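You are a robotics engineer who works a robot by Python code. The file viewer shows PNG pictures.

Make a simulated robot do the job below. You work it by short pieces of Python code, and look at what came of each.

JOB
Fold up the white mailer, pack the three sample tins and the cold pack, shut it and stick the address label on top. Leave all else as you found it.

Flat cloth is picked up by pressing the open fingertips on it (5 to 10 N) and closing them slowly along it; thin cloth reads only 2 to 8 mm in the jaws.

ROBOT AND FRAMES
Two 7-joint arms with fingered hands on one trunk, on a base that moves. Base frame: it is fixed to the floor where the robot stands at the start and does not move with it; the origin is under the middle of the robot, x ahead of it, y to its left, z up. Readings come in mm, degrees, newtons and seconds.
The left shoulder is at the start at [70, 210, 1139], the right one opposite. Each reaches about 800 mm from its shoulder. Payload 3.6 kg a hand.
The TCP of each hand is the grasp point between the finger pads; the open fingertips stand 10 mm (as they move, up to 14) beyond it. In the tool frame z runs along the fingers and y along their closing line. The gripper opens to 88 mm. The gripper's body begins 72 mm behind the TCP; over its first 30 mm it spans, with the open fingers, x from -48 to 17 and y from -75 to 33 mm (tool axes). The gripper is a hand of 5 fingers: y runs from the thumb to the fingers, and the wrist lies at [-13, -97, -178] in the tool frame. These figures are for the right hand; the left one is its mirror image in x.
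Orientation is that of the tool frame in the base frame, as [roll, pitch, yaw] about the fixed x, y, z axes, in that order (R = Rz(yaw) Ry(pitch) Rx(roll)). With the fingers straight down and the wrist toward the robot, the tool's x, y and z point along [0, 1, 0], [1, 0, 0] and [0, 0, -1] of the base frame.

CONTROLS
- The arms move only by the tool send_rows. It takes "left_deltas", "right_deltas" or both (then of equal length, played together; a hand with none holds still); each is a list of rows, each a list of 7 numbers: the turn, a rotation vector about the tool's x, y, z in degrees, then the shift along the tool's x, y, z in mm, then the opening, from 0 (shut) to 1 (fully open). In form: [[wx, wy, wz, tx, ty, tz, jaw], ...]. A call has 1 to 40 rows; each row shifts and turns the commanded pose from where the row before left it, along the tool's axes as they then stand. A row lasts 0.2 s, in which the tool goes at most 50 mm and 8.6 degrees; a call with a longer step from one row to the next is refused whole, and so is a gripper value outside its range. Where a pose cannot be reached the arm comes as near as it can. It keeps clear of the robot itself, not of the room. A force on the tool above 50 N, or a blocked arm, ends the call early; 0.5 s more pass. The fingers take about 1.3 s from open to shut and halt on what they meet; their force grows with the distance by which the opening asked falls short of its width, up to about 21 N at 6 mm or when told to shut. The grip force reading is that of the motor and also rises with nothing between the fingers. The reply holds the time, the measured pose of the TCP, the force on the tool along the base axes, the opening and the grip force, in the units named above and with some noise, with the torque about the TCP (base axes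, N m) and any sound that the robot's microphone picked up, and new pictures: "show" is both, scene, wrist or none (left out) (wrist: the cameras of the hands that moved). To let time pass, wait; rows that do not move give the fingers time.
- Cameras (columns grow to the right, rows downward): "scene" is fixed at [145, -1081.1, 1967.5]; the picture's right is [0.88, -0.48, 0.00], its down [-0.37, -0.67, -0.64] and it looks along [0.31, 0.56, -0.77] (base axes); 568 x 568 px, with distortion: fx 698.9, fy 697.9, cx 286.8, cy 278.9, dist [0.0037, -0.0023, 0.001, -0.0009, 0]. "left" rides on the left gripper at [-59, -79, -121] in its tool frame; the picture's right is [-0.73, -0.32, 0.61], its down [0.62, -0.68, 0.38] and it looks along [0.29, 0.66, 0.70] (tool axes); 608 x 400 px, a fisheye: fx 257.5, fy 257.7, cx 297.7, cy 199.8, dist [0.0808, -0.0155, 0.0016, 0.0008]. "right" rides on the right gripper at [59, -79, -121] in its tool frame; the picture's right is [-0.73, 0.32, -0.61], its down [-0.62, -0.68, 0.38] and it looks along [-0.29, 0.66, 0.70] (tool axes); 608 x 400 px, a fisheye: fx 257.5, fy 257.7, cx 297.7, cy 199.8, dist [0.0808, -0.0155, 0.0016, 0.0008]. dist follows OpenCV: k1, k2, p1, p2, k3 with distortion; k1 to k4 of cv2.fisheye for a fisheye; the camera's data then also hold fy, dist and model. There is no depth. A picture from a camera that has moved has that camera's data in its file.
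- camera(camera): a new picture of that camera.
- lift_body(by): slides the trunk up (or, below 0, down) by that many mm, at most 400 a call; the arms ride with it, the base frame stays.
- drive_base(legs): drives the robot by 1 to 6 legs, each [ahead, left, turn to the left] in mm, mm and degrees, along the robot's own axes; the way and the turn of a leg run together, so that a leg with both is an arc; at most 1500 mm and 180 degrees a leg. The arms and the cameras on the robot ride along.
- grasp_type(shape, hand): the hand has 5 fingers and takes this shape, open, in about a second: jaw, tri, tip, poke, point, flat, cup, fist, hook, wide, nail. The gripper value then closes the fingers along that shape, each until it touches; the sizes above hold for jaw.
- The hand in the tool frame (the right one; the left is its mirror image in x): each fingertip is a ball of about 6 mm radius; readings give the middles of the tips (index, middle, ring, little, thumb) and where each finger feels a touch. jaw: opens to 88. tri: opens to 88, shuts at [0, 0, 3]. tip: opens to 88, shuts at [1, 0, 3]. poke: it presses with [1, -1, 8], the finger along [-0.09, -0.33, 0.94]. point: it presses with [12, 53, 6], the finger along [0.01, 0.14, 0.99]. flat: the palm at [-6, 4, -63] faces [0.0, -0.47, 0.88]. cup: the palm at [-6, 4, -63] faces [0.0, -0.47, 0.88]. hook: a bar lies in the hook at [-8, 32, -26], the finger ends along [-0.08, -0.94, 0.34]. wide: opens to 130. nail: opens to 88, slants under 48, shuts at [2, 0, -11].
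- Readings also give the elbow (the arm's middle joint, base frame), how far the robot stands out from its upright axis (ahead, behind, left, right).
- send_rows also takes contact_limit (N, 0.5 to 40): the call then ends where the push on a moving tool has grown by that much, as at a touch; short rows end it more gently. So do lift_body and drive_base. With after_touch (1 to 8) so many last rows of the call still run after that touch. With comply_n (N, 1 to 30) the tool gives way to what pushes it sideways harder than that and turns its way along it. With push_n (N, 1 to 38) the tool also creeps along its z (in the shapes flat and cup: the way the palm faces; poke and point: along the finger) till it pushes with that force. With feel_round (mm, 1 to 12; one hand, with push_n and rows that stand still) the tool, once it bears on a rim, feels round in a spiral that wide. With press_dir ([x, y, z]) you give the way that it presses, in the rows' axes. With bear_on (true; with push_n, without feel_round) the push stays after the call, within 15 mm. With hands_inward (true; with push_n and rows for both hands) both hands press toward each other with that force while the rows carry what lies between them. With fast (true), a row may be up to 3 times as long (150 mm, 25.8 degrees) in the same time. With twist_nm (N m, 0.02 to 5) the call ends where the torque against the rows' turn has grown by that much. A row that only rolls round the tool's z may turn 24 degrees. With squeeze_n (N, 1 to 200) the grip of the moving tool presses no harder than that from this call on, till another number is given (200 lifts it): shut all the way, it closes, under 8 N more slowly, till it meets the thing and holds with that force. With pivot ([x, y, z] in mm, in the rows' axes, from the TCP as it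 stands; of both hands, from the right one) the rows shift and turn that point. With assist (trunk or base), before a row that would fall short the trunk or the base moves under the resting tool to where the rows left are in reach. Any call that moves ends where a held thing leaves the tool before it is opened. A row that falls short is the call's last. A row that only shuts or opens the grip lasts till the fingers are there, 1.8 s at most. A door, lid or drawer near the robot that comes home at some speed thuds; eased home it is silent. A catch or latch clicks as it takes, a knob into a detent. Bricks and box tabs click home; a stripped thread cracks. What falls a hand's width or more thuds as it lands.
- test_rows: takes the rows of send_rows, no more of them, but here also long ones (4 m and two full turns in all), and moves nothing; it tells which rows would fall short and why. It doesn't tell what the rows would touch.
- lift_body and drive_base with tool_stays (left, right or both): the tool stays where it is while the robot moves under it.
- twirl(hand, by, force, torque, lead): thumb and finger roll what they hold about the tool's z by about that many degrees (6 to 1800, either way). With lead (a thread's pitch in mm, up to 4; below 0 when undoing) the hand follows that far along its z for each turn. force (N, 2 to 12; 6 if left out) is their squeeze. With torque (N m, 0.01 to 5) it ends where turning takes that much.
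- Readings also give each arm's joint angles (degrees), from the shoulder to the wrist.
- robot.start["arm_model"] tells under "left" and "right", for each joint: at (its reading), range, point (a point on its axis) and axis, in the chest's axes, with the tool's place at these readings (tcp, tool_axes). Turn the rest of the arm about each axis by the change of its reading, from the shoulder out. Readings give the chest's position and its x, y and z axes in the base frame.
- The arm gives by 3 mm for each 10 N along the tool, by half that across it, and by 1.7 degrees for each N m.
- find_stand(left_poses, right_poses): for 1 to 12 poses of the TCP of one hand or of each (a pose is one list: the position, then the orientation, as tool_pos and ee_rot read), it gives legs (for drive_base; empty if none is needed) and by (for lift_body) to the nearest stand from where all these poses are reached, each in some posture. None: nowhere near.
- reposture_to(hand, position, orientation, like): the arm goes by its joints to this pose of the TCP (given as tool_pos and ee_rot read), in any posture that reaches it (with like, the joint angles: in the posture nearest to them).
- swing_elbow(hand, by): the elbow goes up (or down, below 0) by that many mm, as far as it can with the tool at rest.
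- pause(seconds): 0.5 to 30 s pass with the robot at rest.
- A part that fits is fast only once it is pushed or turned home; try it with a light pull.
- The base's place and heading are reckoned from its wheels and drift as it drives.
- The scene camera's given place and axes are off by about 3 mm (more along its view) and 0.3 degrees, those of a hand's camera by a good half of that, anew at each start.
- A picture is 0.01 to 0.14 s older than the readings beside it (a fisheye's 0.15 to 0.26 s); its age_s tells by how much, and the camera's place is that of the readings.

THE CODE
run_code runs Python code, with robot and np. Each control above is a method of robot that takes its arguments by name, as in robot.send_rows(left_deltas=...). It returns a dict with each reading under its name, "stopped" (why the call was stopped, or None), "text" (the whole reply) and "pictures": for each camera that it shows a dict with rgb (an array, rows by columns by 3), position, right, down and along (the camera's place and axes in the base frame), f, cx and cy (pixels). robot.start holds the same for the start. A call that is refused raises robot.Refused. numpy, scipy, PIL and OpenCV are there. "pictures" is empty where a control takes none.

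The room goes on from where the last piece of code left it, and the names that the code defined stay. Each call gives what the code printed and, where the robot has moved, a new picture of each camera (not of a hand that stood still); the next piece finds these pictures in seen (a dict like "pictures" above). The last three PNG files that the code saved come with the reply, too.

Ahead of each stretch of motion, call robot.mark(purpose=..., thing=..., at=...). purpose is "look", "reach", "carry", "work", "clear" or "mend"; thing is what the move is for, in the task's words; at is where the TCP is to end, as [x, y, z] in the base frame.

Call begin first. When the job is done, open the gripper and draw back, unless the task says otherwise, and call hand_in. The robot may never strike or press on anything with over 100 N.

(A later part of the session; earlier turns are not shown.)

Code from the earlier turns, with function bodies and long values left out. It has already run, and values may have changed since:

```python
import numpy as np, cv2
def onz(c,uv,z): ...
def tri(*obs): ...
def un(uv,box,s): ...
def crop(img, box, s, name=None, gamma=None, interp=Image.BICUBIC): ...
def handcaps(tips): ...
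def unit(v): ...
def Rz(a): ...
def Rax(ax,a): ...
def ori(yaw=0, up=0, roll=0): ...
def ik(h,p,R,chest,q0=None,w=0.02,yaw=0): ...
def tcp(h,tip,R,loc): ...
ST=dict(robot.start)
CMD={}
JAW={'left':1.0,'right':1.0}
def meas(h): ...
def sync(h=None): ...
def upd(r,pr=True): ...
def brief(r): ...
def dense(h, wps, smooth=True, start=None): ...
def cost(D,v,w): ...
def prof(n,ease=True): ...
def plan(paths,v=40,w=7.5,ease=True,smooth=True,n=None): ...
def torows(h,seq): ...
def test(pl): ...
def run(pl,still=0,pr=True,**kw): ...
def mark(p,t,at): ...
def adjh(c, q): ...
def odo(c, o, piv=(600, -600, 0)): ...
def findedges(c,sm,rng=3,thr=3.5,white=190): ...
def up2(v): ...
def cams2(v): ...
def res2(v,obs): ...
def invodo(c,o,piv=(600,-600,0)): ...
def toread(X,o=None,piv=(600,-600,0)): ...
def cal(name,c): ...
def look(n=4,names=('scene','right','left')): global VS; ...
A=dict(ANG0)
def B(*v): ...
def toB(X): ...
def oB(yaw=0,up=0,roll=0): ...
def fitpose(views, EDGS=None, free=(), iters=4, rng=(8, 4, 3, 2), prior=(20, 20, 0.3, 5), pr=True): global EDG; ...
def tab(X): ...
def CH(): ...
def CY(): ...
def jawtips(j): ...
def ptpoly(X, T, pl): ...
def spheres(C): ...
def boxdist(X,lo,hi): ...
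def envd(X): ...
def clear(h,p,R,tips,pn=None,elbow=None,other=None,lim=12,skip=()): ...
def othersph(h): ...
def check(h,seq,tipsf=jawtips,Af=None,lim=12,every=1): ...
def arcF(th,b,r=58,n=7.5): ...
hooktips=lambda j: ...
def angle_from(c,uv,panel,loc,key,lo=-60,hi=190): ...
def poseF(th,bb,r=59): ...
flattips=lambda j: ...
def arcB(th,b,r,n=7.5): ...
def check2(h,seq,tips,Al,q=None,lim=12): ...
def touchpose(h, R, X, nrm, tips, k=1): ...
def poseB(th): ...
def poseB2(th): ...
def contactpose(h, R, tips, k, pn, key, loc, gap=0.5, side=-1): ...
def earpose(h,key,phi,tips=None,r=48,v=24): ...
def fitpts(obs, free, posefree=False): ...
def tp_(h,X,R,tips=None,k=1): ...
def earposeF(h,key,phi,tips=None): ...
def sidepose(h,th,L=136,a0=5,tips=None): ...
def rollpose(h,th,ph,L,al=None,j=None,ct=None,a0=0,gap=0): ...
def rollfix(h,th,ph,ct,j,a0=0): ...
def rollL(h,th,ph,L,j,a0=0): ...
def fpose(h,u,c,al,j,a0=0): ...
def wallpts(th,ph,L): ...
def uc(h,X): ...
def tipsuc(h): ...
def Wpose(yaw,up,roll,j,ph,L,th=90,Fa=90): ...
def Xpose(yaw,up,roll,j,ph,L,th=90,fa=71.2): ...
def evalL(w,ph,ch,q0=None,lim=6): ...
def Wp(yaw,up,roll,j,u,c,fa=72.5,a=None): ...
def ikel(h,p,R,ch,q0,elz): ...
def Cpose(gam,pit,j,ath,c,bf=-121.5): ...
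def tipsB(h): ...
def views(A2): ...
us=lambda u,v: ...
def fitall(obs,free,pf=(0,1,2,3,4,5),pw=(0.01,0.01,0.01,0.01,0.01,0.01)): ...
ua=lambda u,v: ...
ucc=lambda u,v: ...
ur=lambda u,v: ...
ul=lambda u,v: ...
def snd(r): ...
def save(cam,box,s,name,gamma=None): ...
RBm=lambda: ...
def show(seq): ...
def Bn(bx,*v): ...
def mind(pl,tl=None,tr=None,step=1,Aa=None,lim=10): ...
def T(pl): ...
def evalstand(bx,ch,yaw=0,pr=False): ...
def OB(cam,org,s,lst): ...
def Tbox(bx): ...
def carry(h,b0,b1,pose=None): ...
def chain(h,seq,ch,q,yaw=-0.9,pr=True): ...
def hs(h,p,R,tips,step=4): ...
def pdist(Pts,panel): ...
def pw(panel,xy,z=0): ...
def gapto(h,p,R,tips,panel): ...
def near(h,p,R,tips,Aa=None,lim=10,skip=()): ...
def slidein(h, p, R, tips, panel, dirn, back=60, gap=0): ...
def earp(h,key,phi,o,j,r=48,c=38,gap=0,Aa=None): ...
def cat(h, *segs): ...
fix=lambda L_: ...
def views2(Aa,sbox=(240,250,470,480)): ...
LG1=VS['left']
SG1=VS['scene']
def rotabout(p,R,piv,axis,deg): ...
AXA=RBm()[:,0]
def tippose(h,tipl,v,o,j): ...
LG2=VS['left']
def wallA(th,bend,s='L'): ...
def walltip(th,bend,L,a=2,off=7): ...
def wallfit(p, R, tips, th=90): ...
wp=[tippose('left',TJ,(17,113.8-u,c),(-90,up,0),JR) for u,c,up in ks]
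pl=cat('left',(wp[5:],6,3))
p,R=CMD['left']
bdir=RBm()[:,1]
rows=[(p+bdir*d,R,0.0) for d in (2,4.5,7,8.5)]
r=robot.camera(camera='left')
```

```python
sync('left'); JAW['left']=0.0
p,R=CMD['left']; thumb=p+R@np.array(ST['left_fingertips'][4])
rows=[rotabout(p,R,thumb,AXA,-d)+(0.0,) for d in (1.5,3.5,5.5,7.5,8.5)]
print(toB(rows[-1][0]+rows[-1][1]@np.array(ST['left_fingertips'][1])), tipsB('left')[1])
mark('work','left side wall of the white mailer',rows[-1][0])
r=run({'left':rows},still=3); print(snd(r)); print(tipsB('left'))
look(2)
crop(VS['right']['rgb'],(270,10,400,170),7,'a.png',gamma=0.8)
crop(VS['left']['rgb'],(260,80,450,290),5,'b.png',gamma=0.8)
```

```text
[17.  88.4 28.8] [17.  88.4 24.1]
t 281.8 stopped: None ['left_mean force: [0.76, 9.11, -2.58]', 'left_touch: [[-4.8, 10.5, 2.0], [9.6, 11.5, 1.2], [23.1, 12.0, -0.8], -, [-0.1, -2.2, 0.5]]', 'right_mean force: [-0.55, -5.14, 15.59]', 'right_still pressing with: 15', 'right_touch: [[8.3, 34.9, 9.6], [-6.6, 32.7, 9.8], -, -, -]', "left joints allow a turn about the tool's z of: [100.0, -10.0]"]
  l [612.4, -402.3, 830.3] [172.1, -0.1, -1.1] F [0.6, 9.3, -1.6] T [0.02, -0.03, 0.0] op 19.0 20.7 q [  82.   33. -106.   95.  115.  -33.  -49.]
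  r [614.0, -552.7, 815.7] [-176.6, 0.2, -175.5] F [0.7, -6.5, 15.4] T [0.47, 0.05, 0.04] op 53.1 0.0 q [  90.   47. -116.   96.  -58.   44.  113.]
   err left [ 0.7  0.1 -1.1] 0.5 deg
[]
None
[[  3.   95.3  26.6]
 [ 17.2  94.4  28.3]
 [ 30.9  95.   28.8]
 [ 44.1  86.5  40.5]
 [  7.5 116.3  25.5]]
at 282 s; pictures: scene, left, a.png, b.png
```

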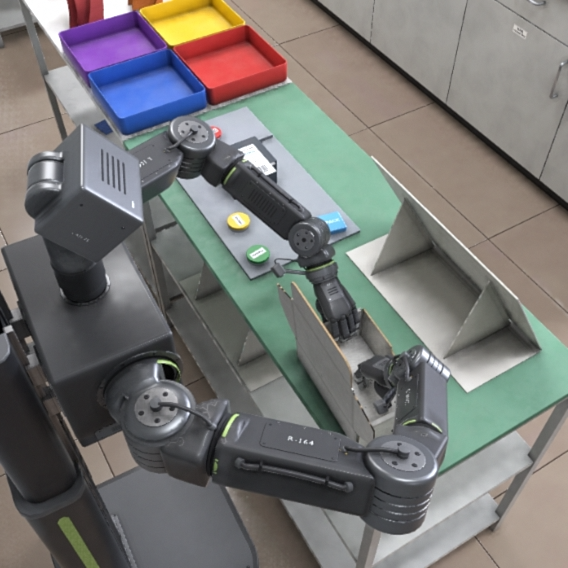

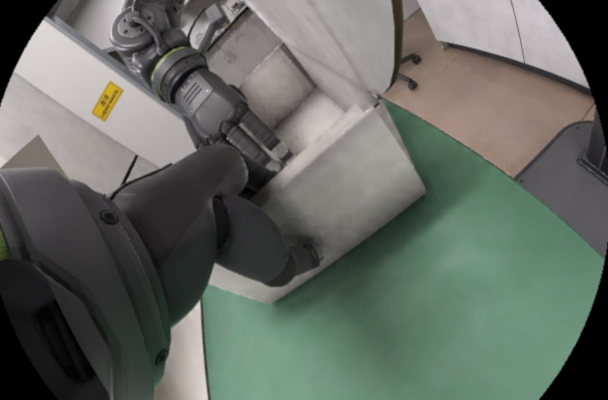

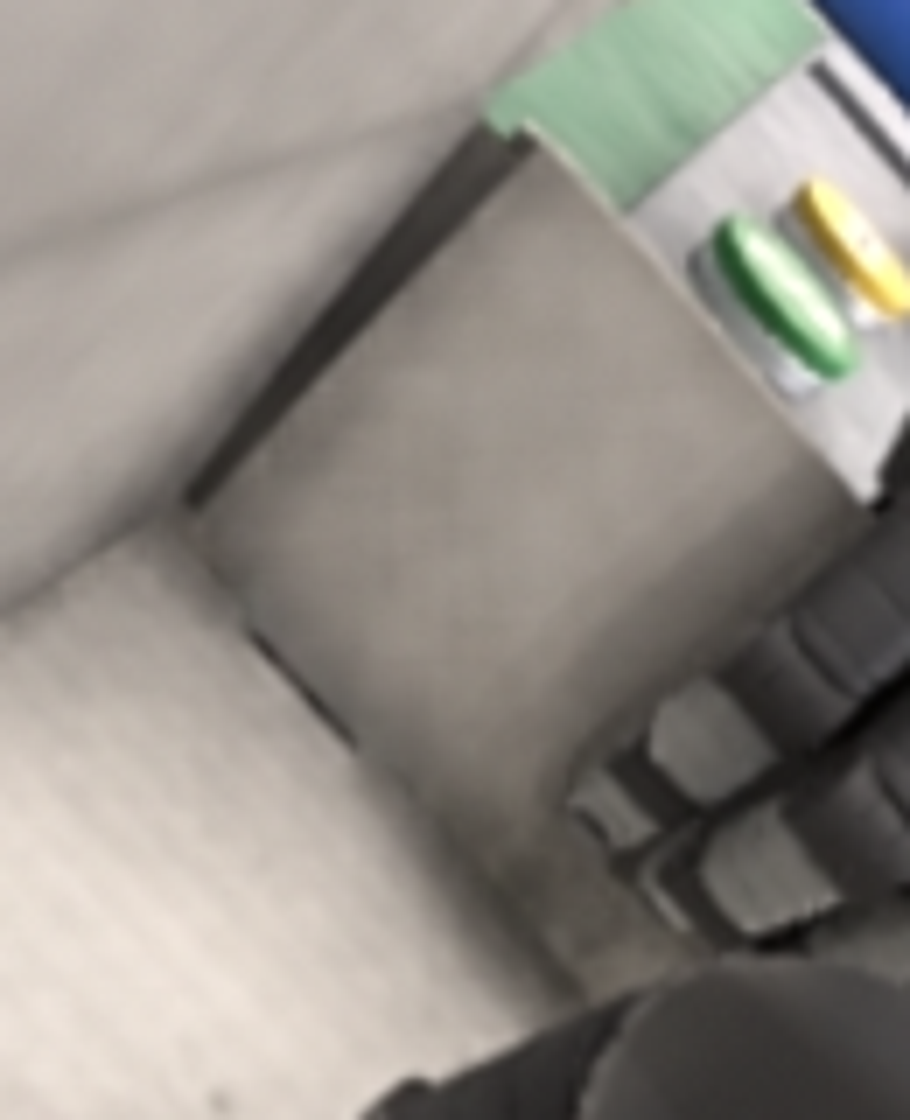

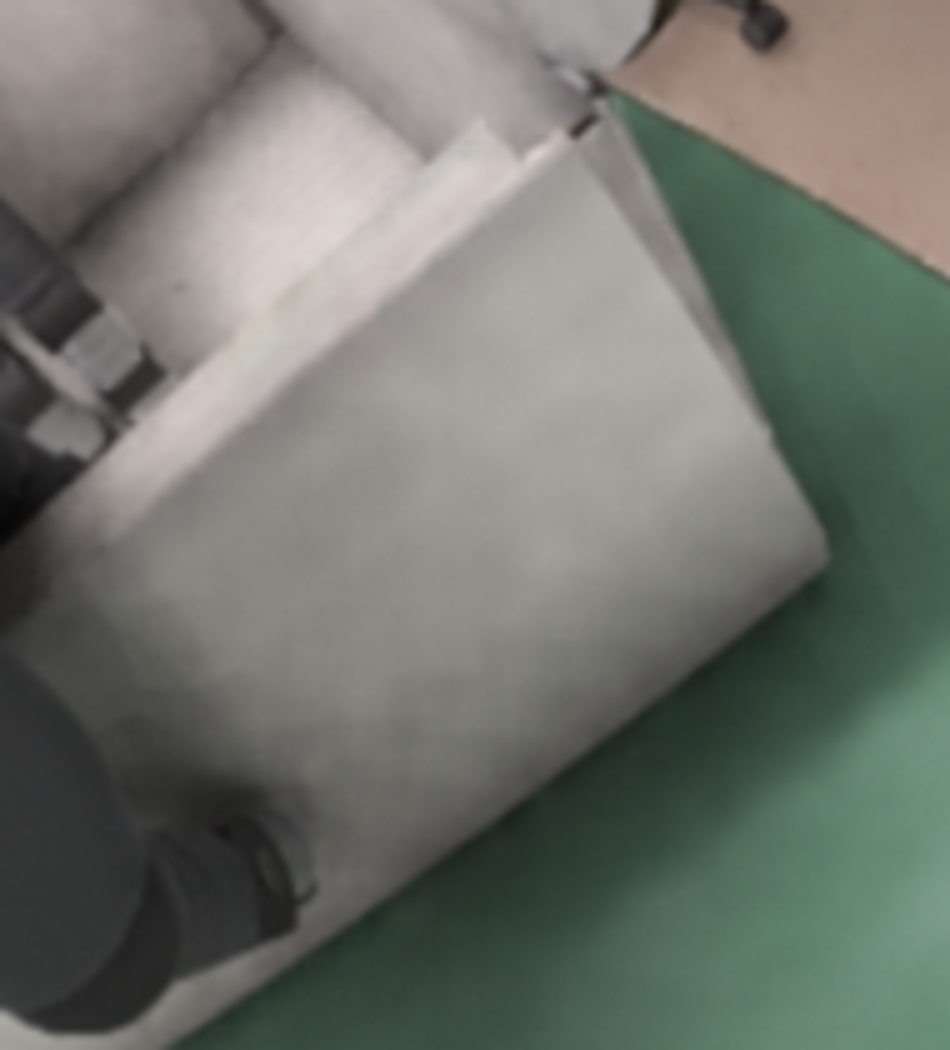

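```python
sync('left'); JAW['left']=0.0
p,R=CMD['left']
rows=[(p+bdir*d,R,0.0) for d in (1.5,3.2,4.8,6)]
mark('work','left side wall of the white mailer',rows[-1][0])
r=run({'left':rows},still=4); print(snd(r)); print(tipsB('left'))
look(2)
crop(VS['right']['rgb'],(270,10,400,170),7,'a.png',gamma=0.8)
crop(VS['left']['rgb'],(260,80,450,290),5,'b.png',gamma=0.8)
```

```text
t 283.9 stopped: None ['left_mean force: [-0.13, 2.77, -2.3]', 'left_touch: [[-4.5, 9.4, 2.8], [8.7, 11.2, 1.4], [22.1, 11.5, -1.5], -, [0.0, 0.7, 1.0]]', 'right_mean force: [-0.04, -1.93, 15.36]', 'right_still pressing with: 15', 'right_touch: [[7.9, 34.8, 10.0], [-7.1, 34.1, 10.1], -, -, -]', "left joints allow a turn about the tool's z of: [100.0, -10.0]"]
  l [609.9, -399.3, 830.5] [172.0, 0.0, -1.2] F [-0.5, 2.4, -2.2] T [0.02, -0.03, -0.03] op 14.2 21.2 q [  82.   33. -107.   95.  117.  -33.  -50.]
  r [612.7, -552.3, 813.9] [-176.7, 0.2, -175.5] F [-0.5, -0.8, 15.7] T [0.5, -0.05, 0.02] op 53.3 0.1 q [  90.   47. -116.   96.  -58.   44.  113.]
   err left [-2.6 -3.   0.2] 0.2 deg
[]
None
[[  0.5  99.   27.1]
 [ 14.4  98.6  27.2]
 [ 27.8  99.   30. ]
 [ 41.5  89.4  40.7]
 [  5.3 117.1  26.2]]
at 284 s; pictures: scene, left, a.png, b.png
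```

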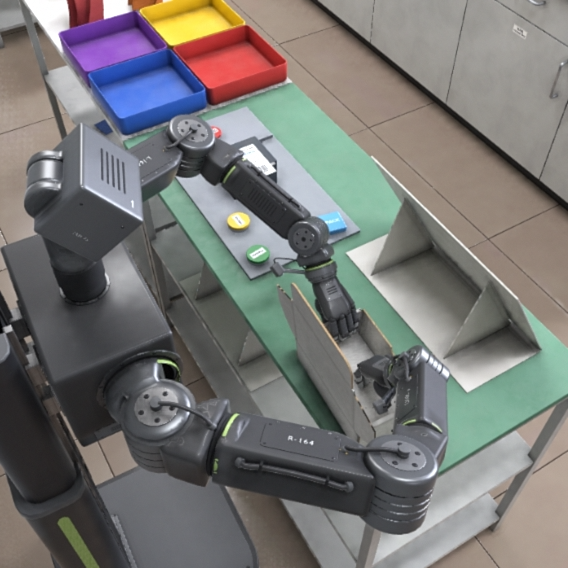

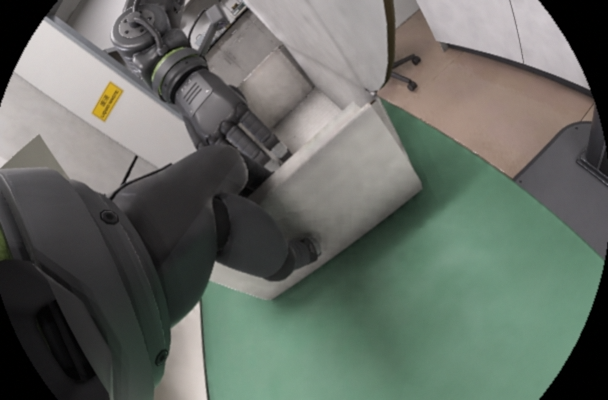

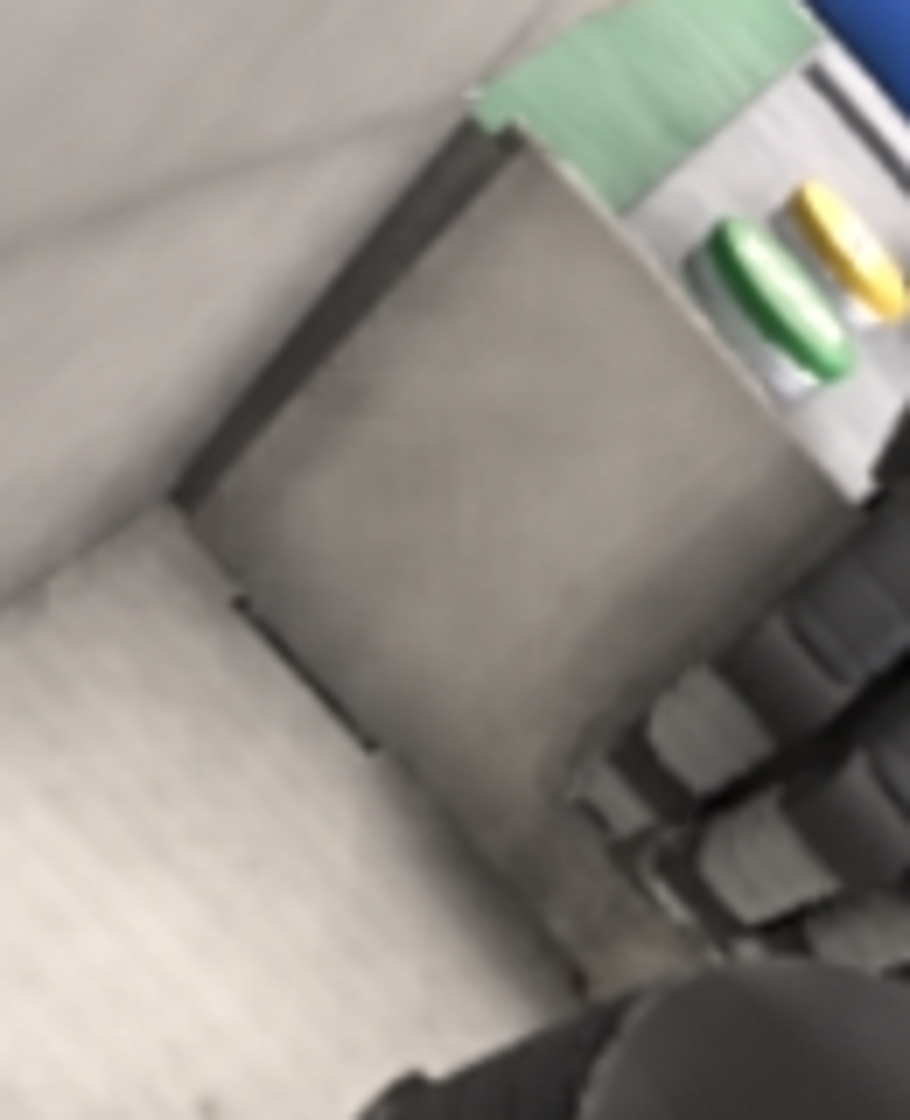

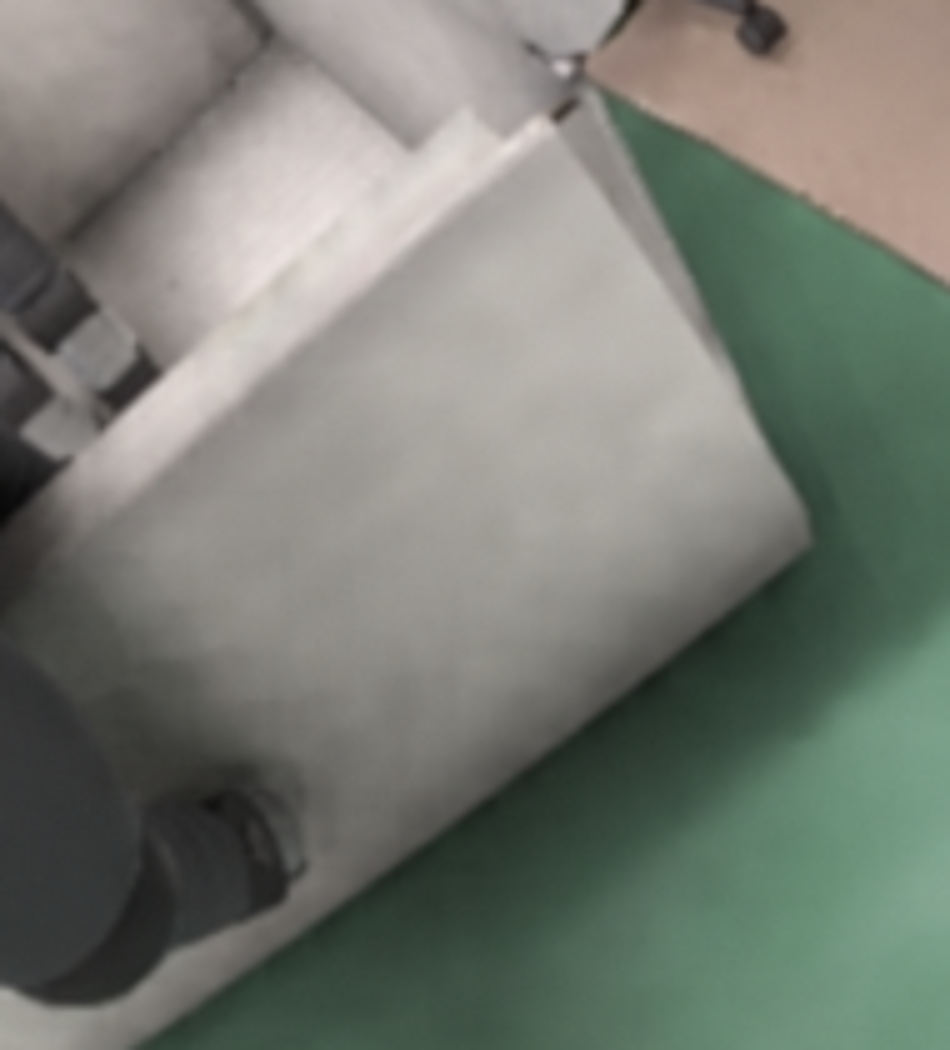

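```python
sync('left'); JAW['left']=0.0
p,R=CMD['left']; thumb=p+R@np.array(ST['left_fingertips'][4])
rows=[]
for d in (1.5,4,6.5,8.5,9.5):
    p_,R_=rotabout(p,R,thumb,AXA,d); rows.append((p_+np.array([0,0,-3.0])*d/9.5+bdir*1.0*d/9.5,R_,0.0))
mark('work','left side wall of the white mailer',rows[-1][0])
r=run({'left':rows},still=3); print(snd(r)); print(tipsB('left'))
look(2)
crop(VS['right']['rgb'],(270,10,400,170),7,'a.png',gamma=0.8)
crop(VS['left']['rgb'],(260,80,450,290),5,'b.png',gamma=0.8)
```

```text
t 285.6 stopped: None ['left_mean force: [-2.45, -1.04, 3.7]', 'left_touch: [[-3.4, 11.2, 2.2], [9.9, 10.7, 2.7], [22.8, 10.6, -1.3], -, [-0.5, 0.6, 1.1]]', 'right_mean force: [0.58, -0.51, 14.84]', 'right_still pressing with: 15', 'right_touch: [-, [-6.7, 34.1, 9.6], -, -, -]', "left joints allow a turn about the tool's z of: [80.0, -10.0]"]
  l [610.2, -399.2, 830.7] [-179.1, -0.4, -1.1] F [-3.1, -0.2, 4.2] T [-0.09, 0.01, -0.06] op 14.0 21.2 q [  89.   28. -113.   95.  110.  -35.  -39.]
  r [612.5, -552.4, 814.0] [-176.8, 0.3, -175.6] F [1.3, -0.2, 16.1] T [0.5, -0.1, -0.03] op 53.8 0.0 q [  90.   47. -116.   95.  -58.   44.  113.]
   err left [ 0.3 -0.8  3.8] 0.7 deg
[]
None
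[[  2.1 100.4  24.8]
 [ 16.3  99.1  24.8]
 [ 28.8  99.   28.4]
 [ 41.7  87.8  37.2]
 [  6.  116.   25.1]]
at 286 s; pictures: scene, left, a.png, b.png
```

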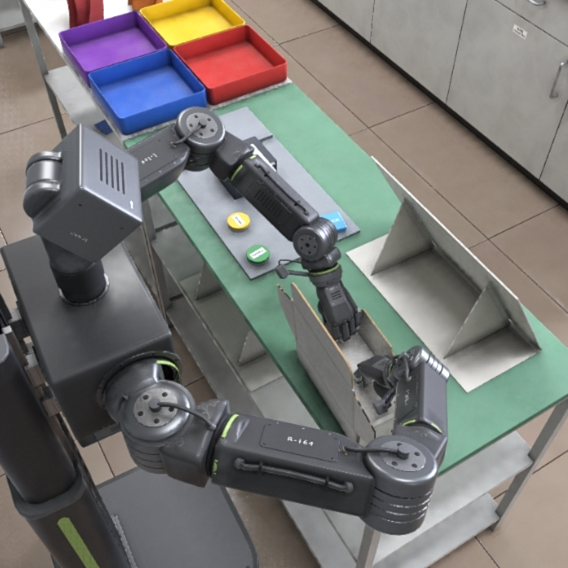

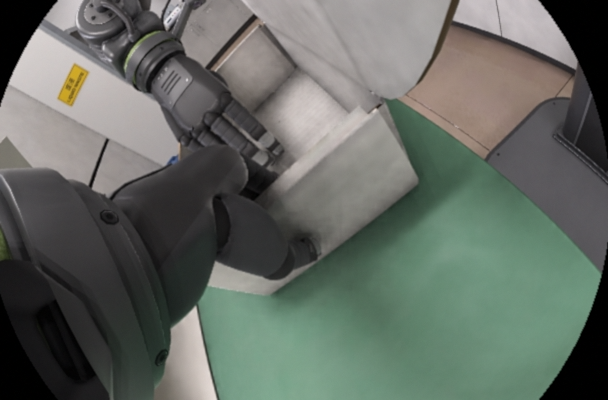

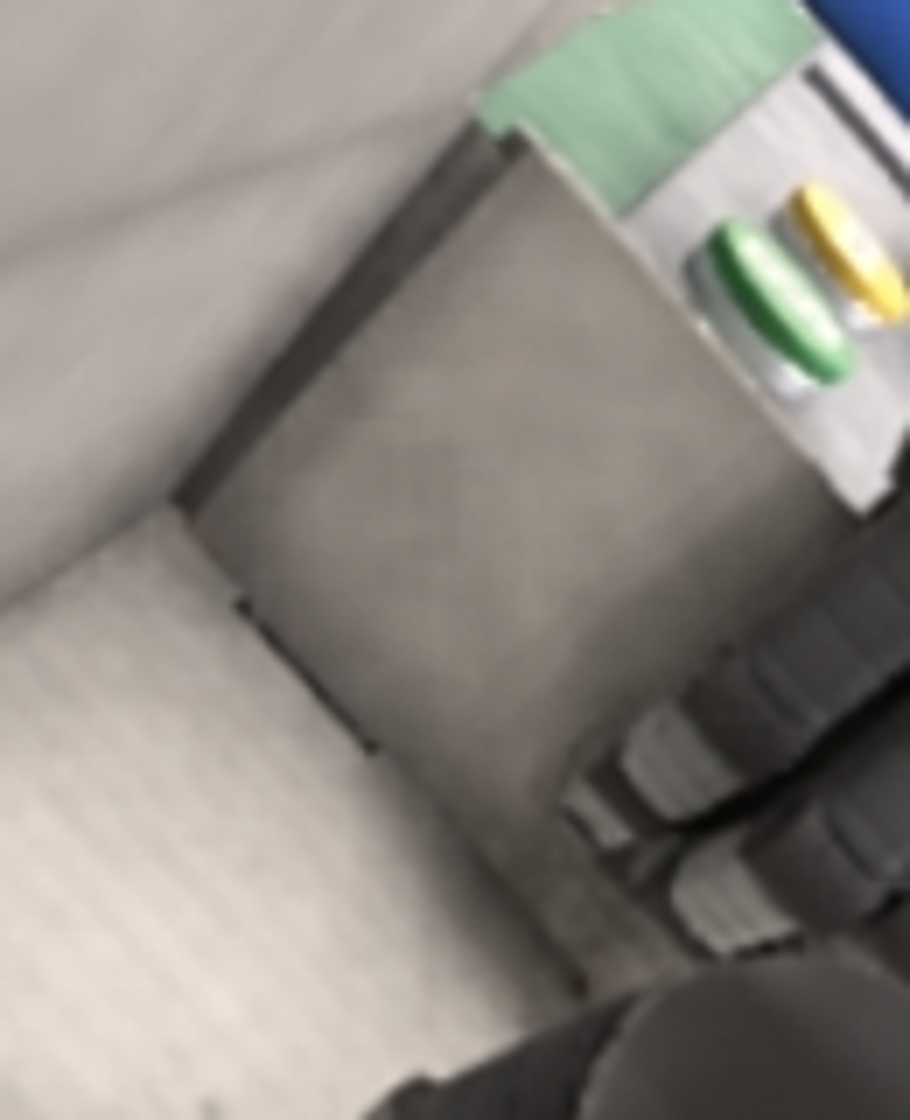

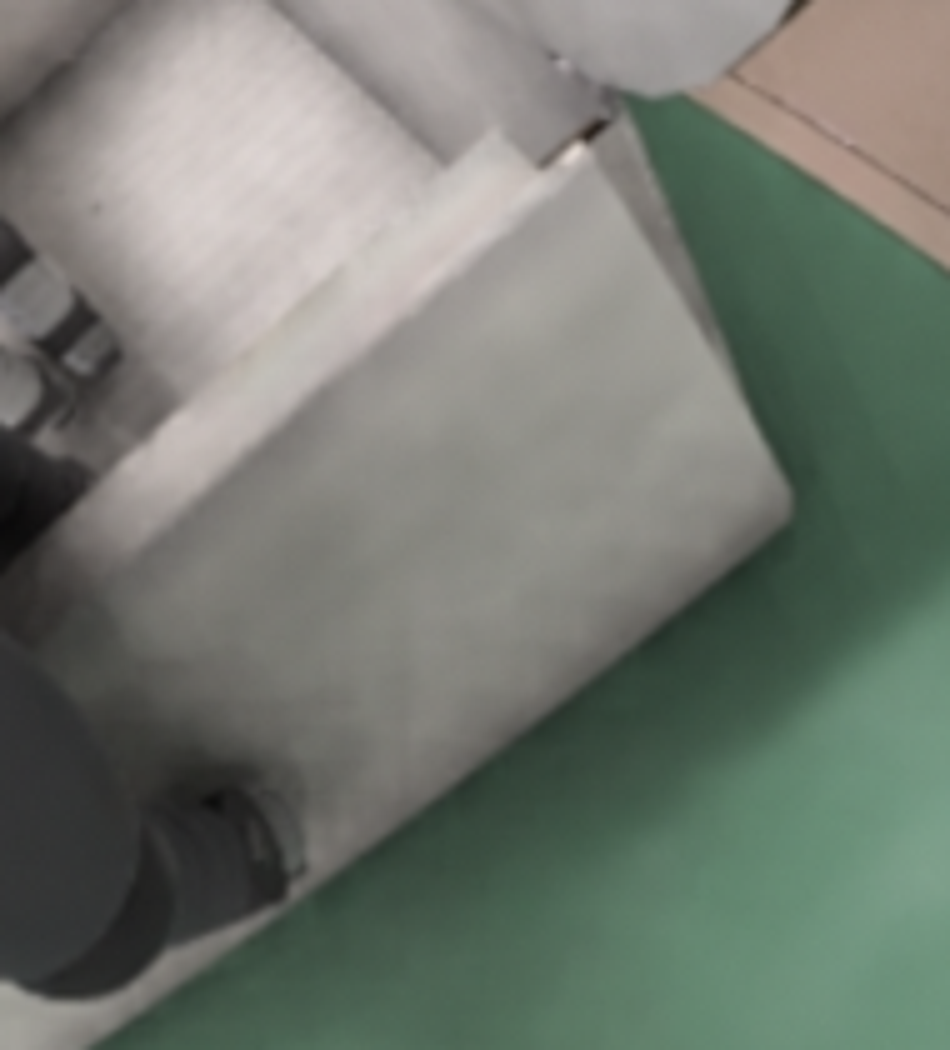

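```python
sync('left'); JAW['left']=0.0
p,R=CMD['left']
mark('work','left side wall of the white mailer',p+np.array([0,0,-5]))
r=run({'left':[(p,R,0.0)]*8},push_n=24); print(snd(r)); print(tipsB('left')); print(r['text'][-300:])
look(2)
crop(VS['right']['rgb'],(270,10,400,170),7,'a.png',gamma=0.8)
crop(VS['left']['rgb'],(260,80,450,290),5,'b.png',gamma=0.8)
```

```text
t 287.4 stopped: None ['left_mean force: [-2.79, 1.82, 18.07]', 'left_touch: [[-5.8, 12.1, 3.4], [9.2, 12.0, 2.2], [23.1, 12.5, -0.4], -, [-1.2, 1.3, -0.4]]', 'right_mean force: [1.9, 0.21, 14.69]', 'right_still pressing with: 15', 'right_touch: [-, [-7.3, 32.9, 9.9], -, -, -]', "left joints allow a turn about the tool's z of: [80.0, -10.0]", 'heard: click, click']
  l [611.8, -398.4, 826.8] [-179.4, -0.5, -1.1] F [-3.1, 3.6, 22.2] T [-0.19, 0.04, -0.08] op 13.3 21.4 q [  88.   28. -113.   94.  110.  -35.  -40.]
  r [613.0, -549.2, 815.2] [-176.8, 0.3, -175.5] F [2.6, 1.1, 14.9] T [0.47, -0.11, -0.06] op 53.3 0.0 q [  90.   46. -116.   95.  -58.   44.  113.]
['heard: click, click']
None
[[  1.5  99.4  20.1]
 [ 16.   98.4  21.7]
 [ 31.   98.8  24. ]
 [ 43.3  88.7  33.5]
 [  6.  116.   23.1]]
ool's z of: [80.0, -10.0]
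trunk travel left (down, up): [-679.0, 261.0]
robot x, y, heading: [141.2, -395.6, -0.4]
stands out: [545.0, 267.0, 405.0, 490.0]
chest position: [141.5, -395.6, 1142.5]
chest axes: [[1.0, -0.0083, 0.0011], [0.0083, 1.0, -0.0006], [-0.0011, 0.0006, 1.0]]
heard: click, click
at 287 s; pictures: scene, left, a.png, b.png
```

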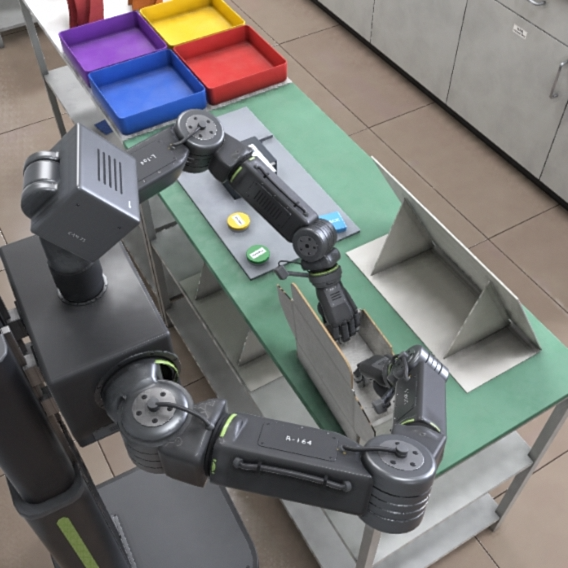

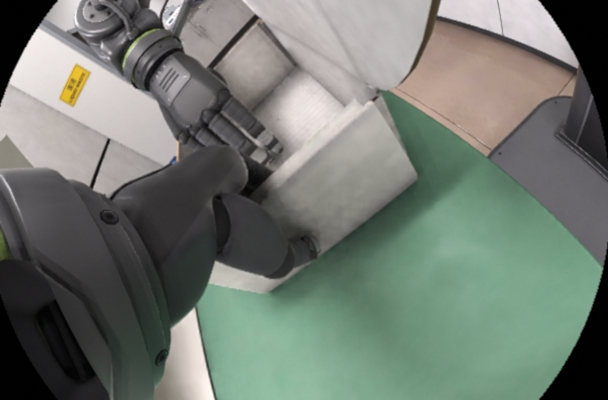

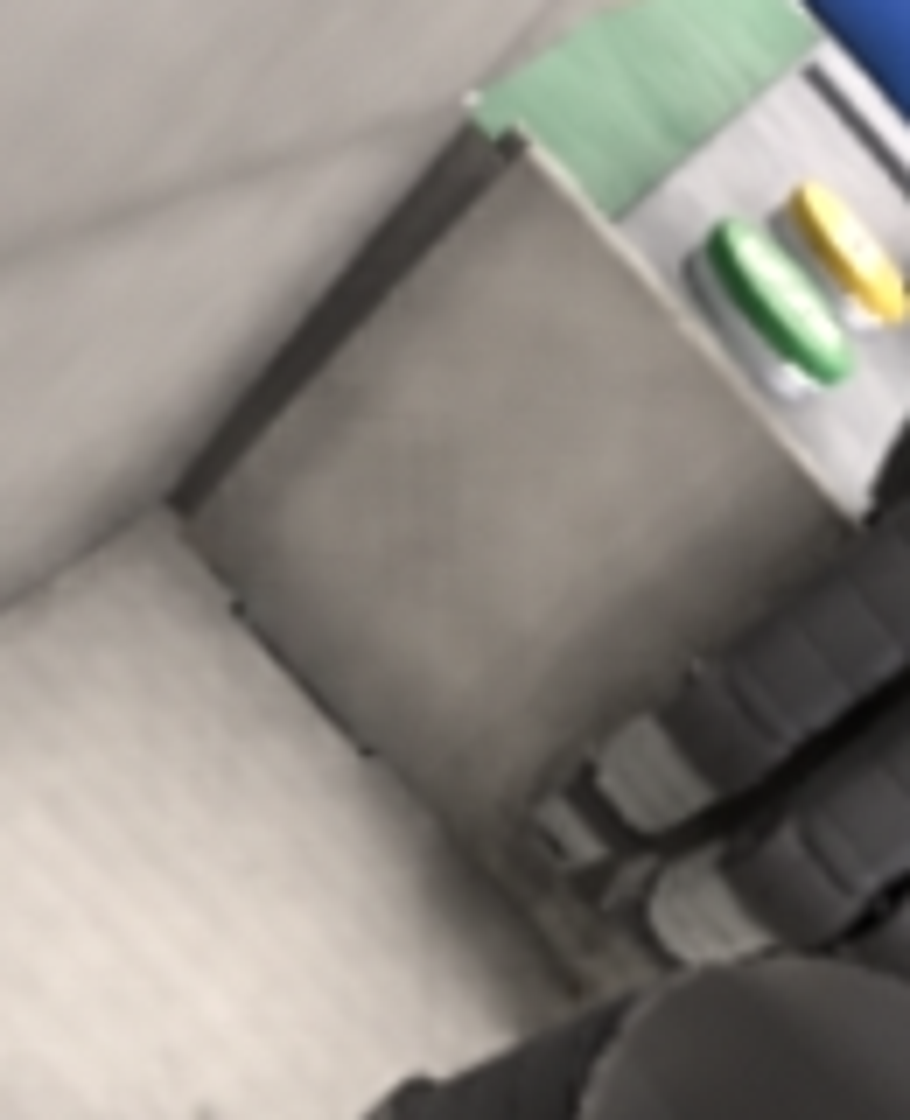

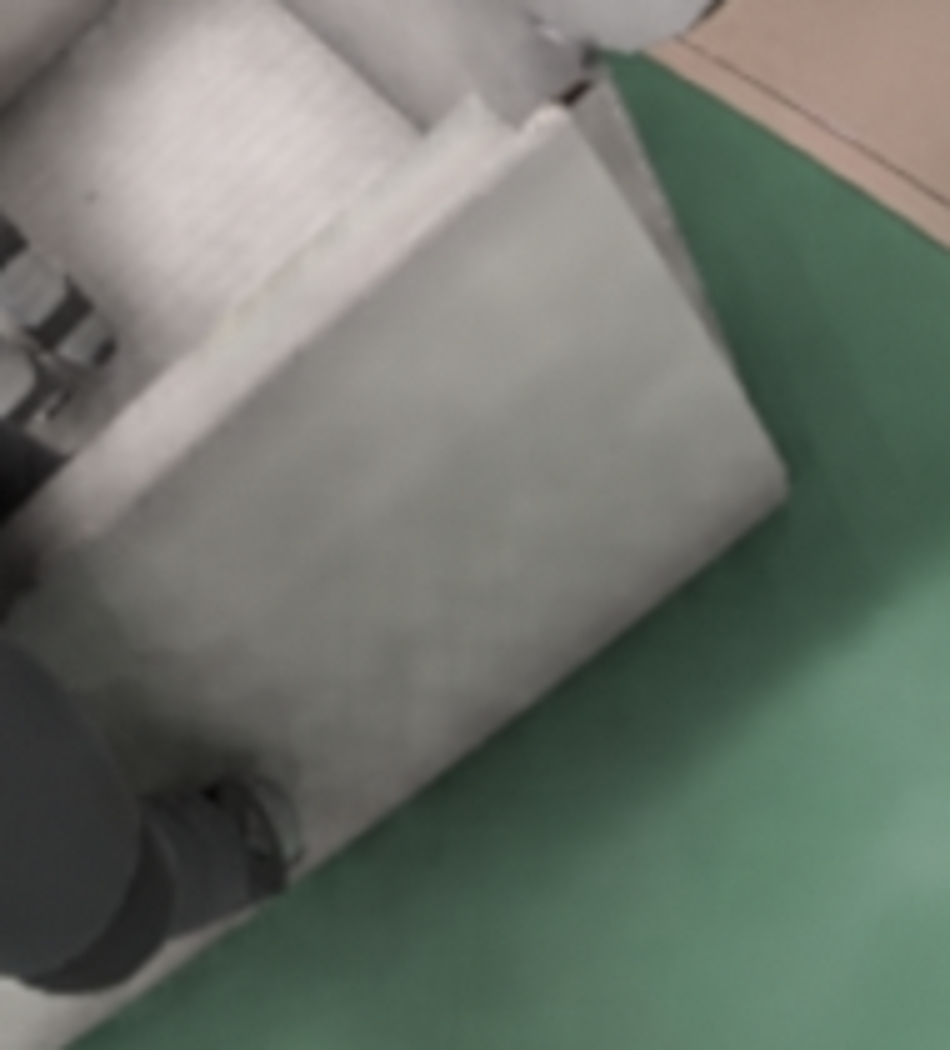

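```python
A.update(oL=90,sL=88,iL=92,eFL=90,eBL=90)
look(6)
SP=VS['scene']
crop(SP['rgb'],(140,100,370,290),5,'a.png')
crop(SG1['rgb'],(215,195,365,285),8,'b.png')
crop(VS['right']['rgb'],(350,0,470,170),7,'c.png')
```

```text
at 287 s; pictures: a.png, b.png, c.png
```

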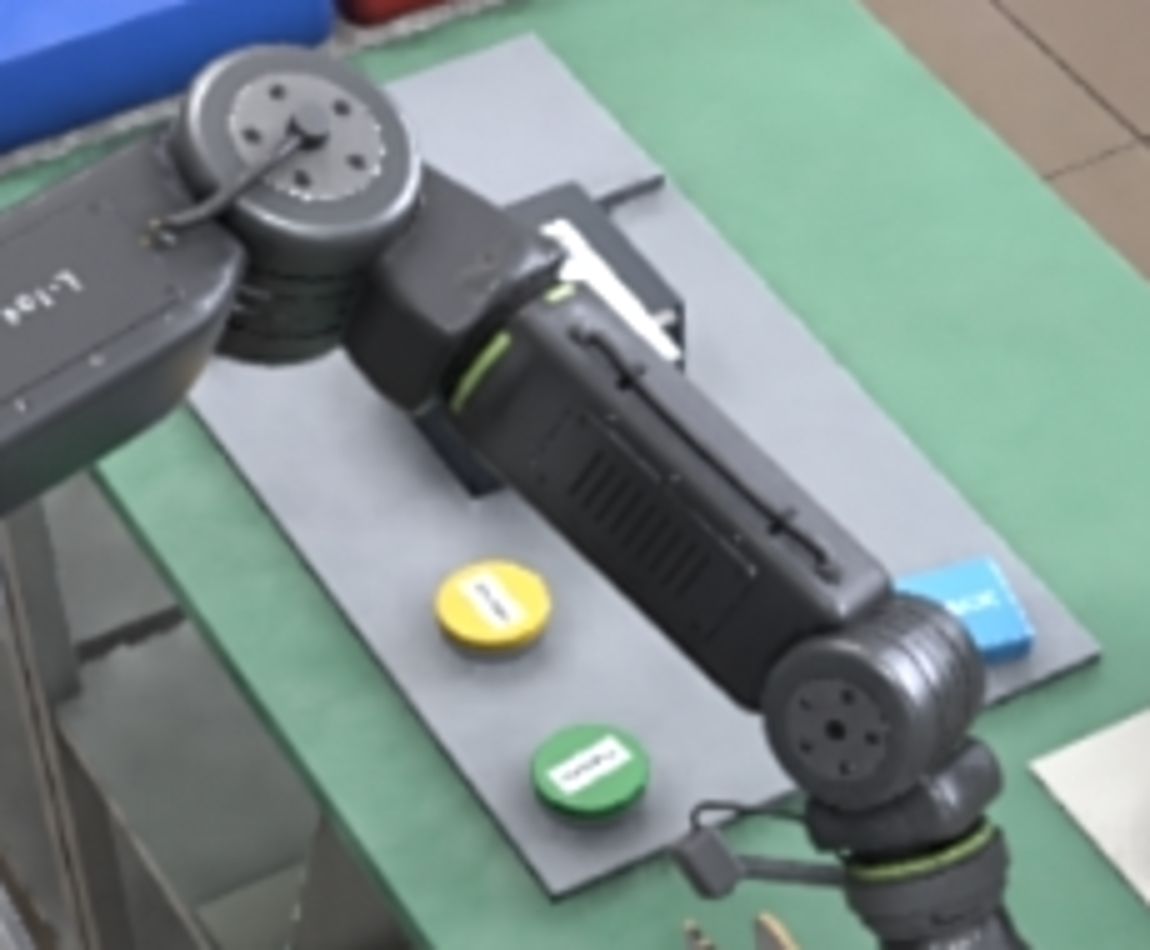

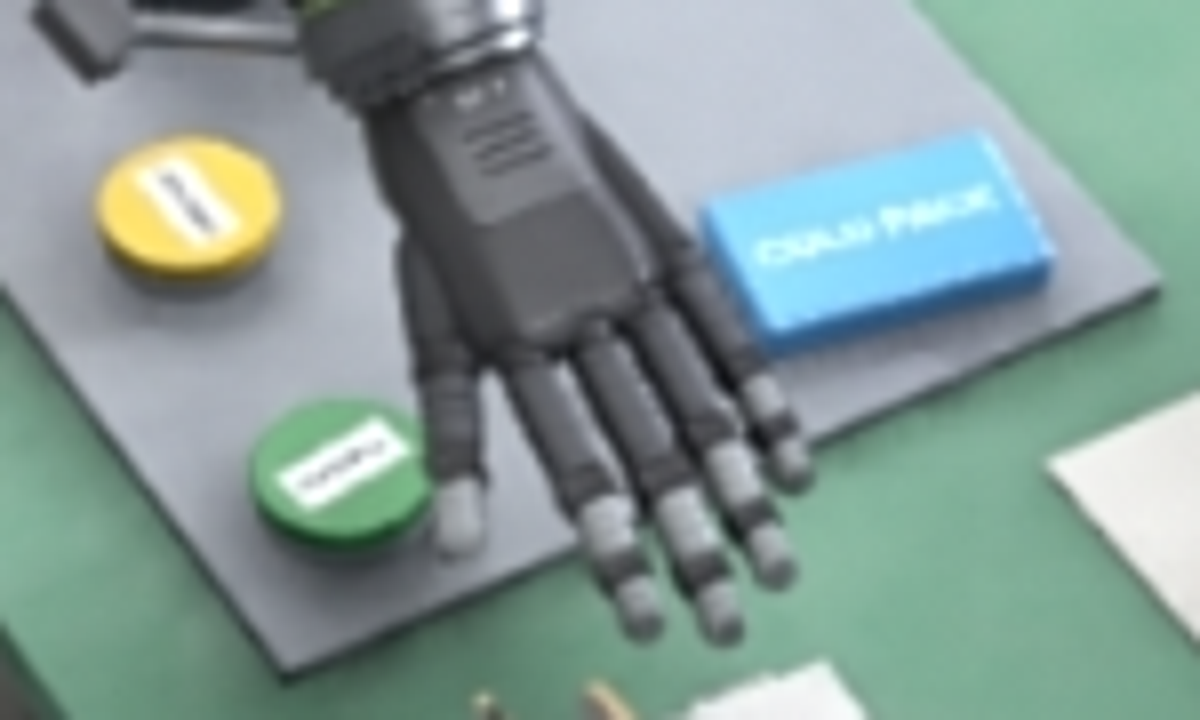

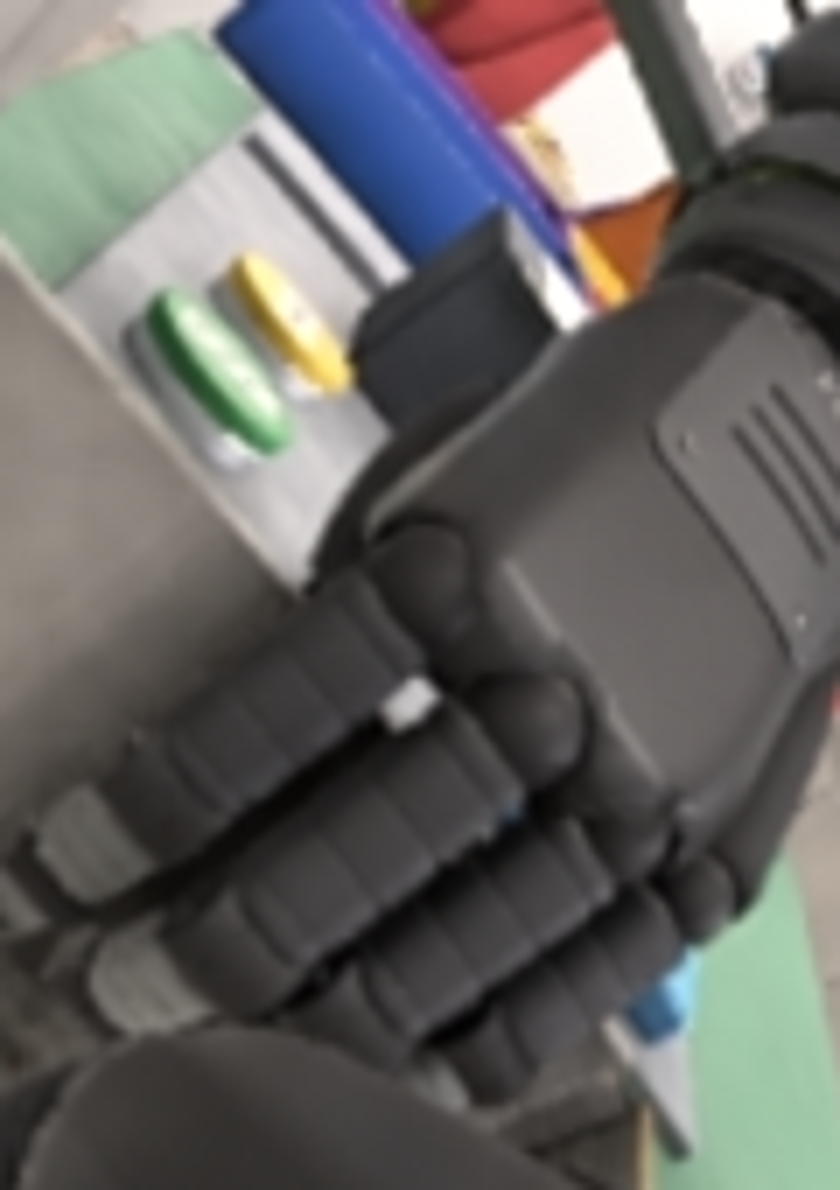

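```python
crop(LG1['rgb'],(370,280,530,400),6,'a.png')
crop(LG2['rgb'],(280,225,480,400),5,'b.png')
print(SG1['position'],SP['position'])
```

```text
[  147.7 -1073.4  1961.7] [  147.7 -1073.4  1961.7]
at 287 s; pictures: a.png, b.png
```

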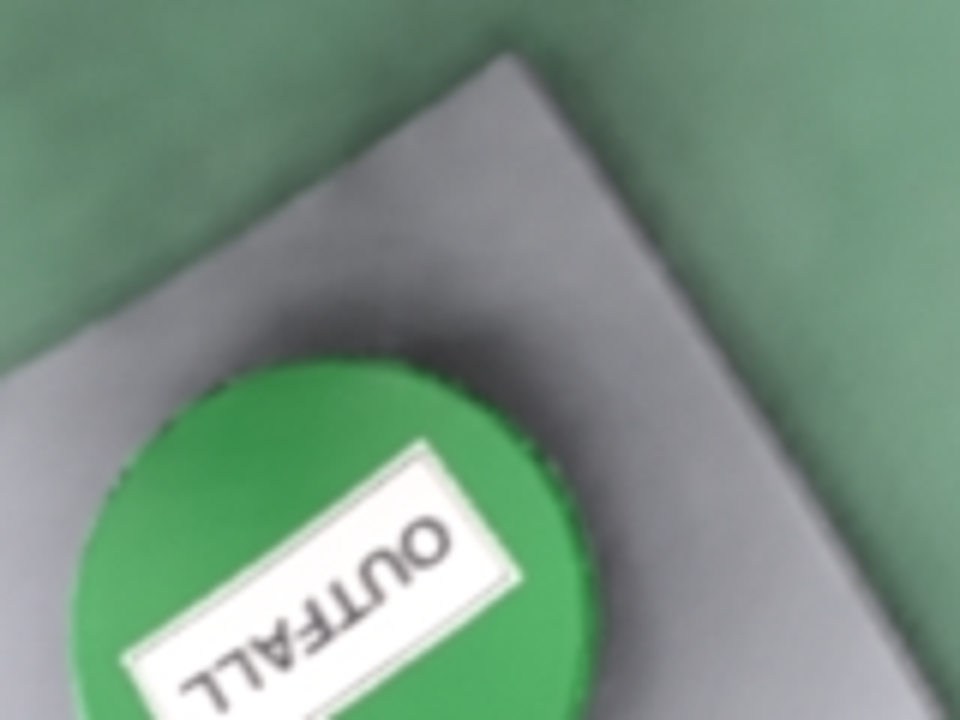

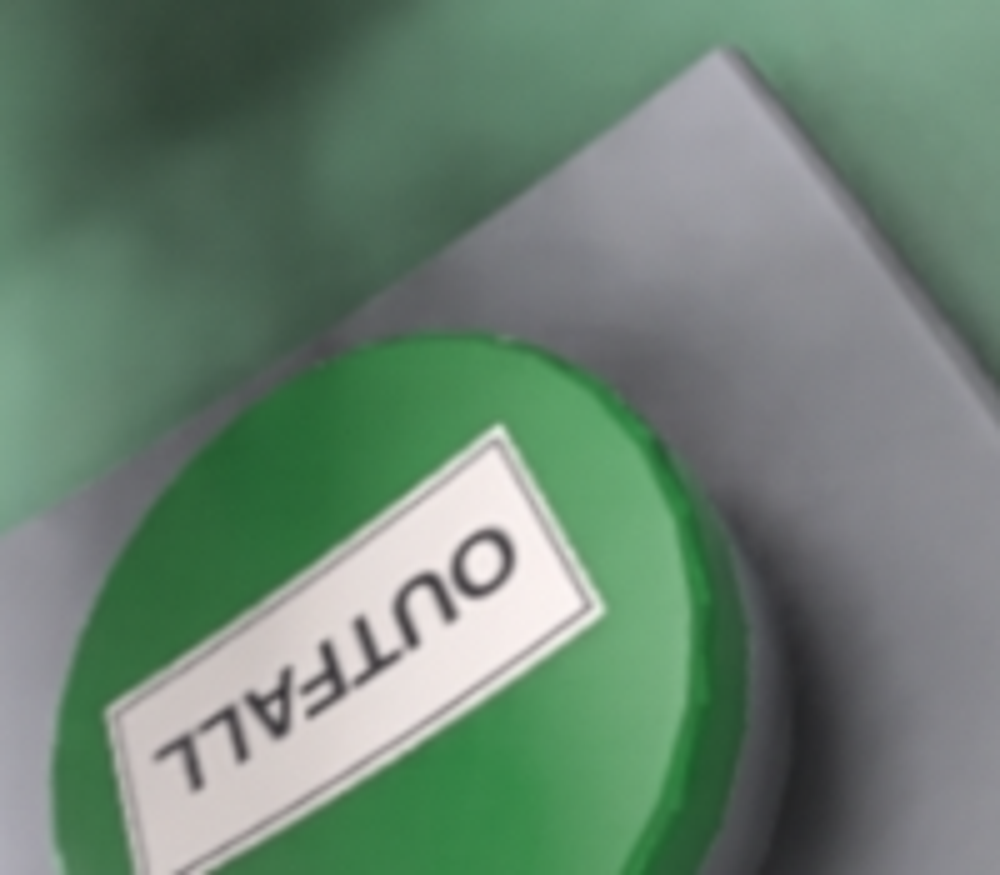

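```python
u1=lambda p:un(p,(370,280),6); u2=lambda p:un(p,(280,225),5); us=lambda p:un(p,(140,100),5); ug=lambda p:un(p,(215,195),8)
for nm,a1,a2,s_ in [('lab1',(424,438),(501,424),(549,778)),('lab2',(524,576),(606,610),None),('lab3',(121,659),(104,712),None),('corner',(508,51),(722,46),(557,892))]:
    o=[(LG1,u1(a1)),(LG2,u2(a2))]
    print(nm,tri(*o))
    if nm=='corner': print('   with scene',tri(*o,(SP,us(s_))))
def circ(P_):
    P_=np.array(P_)[:,:2]; M=np.c_[2*P_,np.ones(len(P_))]; s=np.linalg.lstsq(M,(P_**2).sum(1),rcond=None)[0]
    return np.round(s[:2],1),round(2*np.sqrt(s[2]+s[0]**2+s[1]**2),1)
for z in (826,828,830,832):
    print(z,circ([np.ravel(onz(LG1,u1(p),z)) for p in [(72,630),(110,495),(200,400),(330,357),(450,385),(545,470),(592,600),(585,700)]]),
      circ([np.ravel(onz(LG2,u2(p),z)) for p in [(52,790),(100,590),(230,420),(440,335),(570,375),(665,470),(697,620),(670,790)]]),
      'scene green',circ([np.ravel(onz(SP,us(p),z)) for p in [(532,772),(590,723),(650,768),(592,813),(550,737),(632,735)]]),
      'yellow',circ([np.ravel(onz(SP,us(p),z)) for p in [(435,604),(492,559),(551,600),(494,645),(452,572),(533,570)]]))
for z in (822,826,830):
    Q=np.array([np.ravel(onz(SG1,ug(p),z)) for p in [(703,203),(980,128),(1057,252),(778,332)]])
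    print(z,np.round(Q.mean(0),1),np.round(np.linalg.norm(Q-np.roll(Q,-1,0),axis=1),1),np.round(np.degrees(np.arctan2(*(Q[1]-Q[0]+Q[2]-Q[3])[1::-1])),1))
print(np.ravel(onz(SG1,ug((778,358)),808)),np.ravel(onz(SG1,ug((1050,283)),808)))
```

```text
lab1 (array([ 567.9, -144.6,  825.7]), [0.3, 0.3])
lab2 (array([ 565.1, -129. ,  826.2]), [0.3, 0.3])
lab3 (array([ 602.9, -138.3,  825.9]), [0.1, 0.1])
corner (array([ 543.5, -179.6,  808.1]), [0.1, 0.1])
   with scene (array([ 544.3, -181. ,  806.5]), [1.1, 0.7, 1.6])
826 (array([ 583.6, -133.5]), np.float64(49.9)) (array([ 583.8, -133.5]), np.float64(48.6)) scene green (array([ 584.5, -139.9]), np.float64(52.4)) yellow (array([592.1, -27. ]), np.float64(54.3))
828 (array([ 583. , -133.3]), np.float64(49.3)) (array([ 582.5, -132.3]), np.float64(47.2)) scene green (array([ 583.7, -141.6]), np.float64(52.3)) yellow (array([591.3, -28.9]), np.float64(54.2))
830 (array([ 582.4, -133. ]), np.float64(48.6)) (array([ 581.3, -131.1]), np.float64(45.7)) scene green (array([ 583. , -143.2]), np.float64(52.2)) yellow (array([590.5, -30.7]), np.float64(54.1))
832 (array([ 581.9, -132.8]), np.float64(48.0)) (array([ 580. , -129.8]), np.float64(44.2)) scene green (array([ 582.2, -144.9]), np.float64(52.2)) yellow (array([589.7, -32.6]), np.float64(54.0))
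822 [ 762.  -127.8  822. ] [86.4 54.  85.9 54.9] -7.8
826 [ 759.8 -131.1  826. ] [86.1 53.8 85.6 54.8] -7.8
830 [ 757.7 -134.4  830. ] [85.8 53.6 85.3 54.6] -7.8
[ 717.8 -146.6  808. ] [ 800.9 -158.7  808. ]
at 287 s; pictures: none, as the robot has not moved
```

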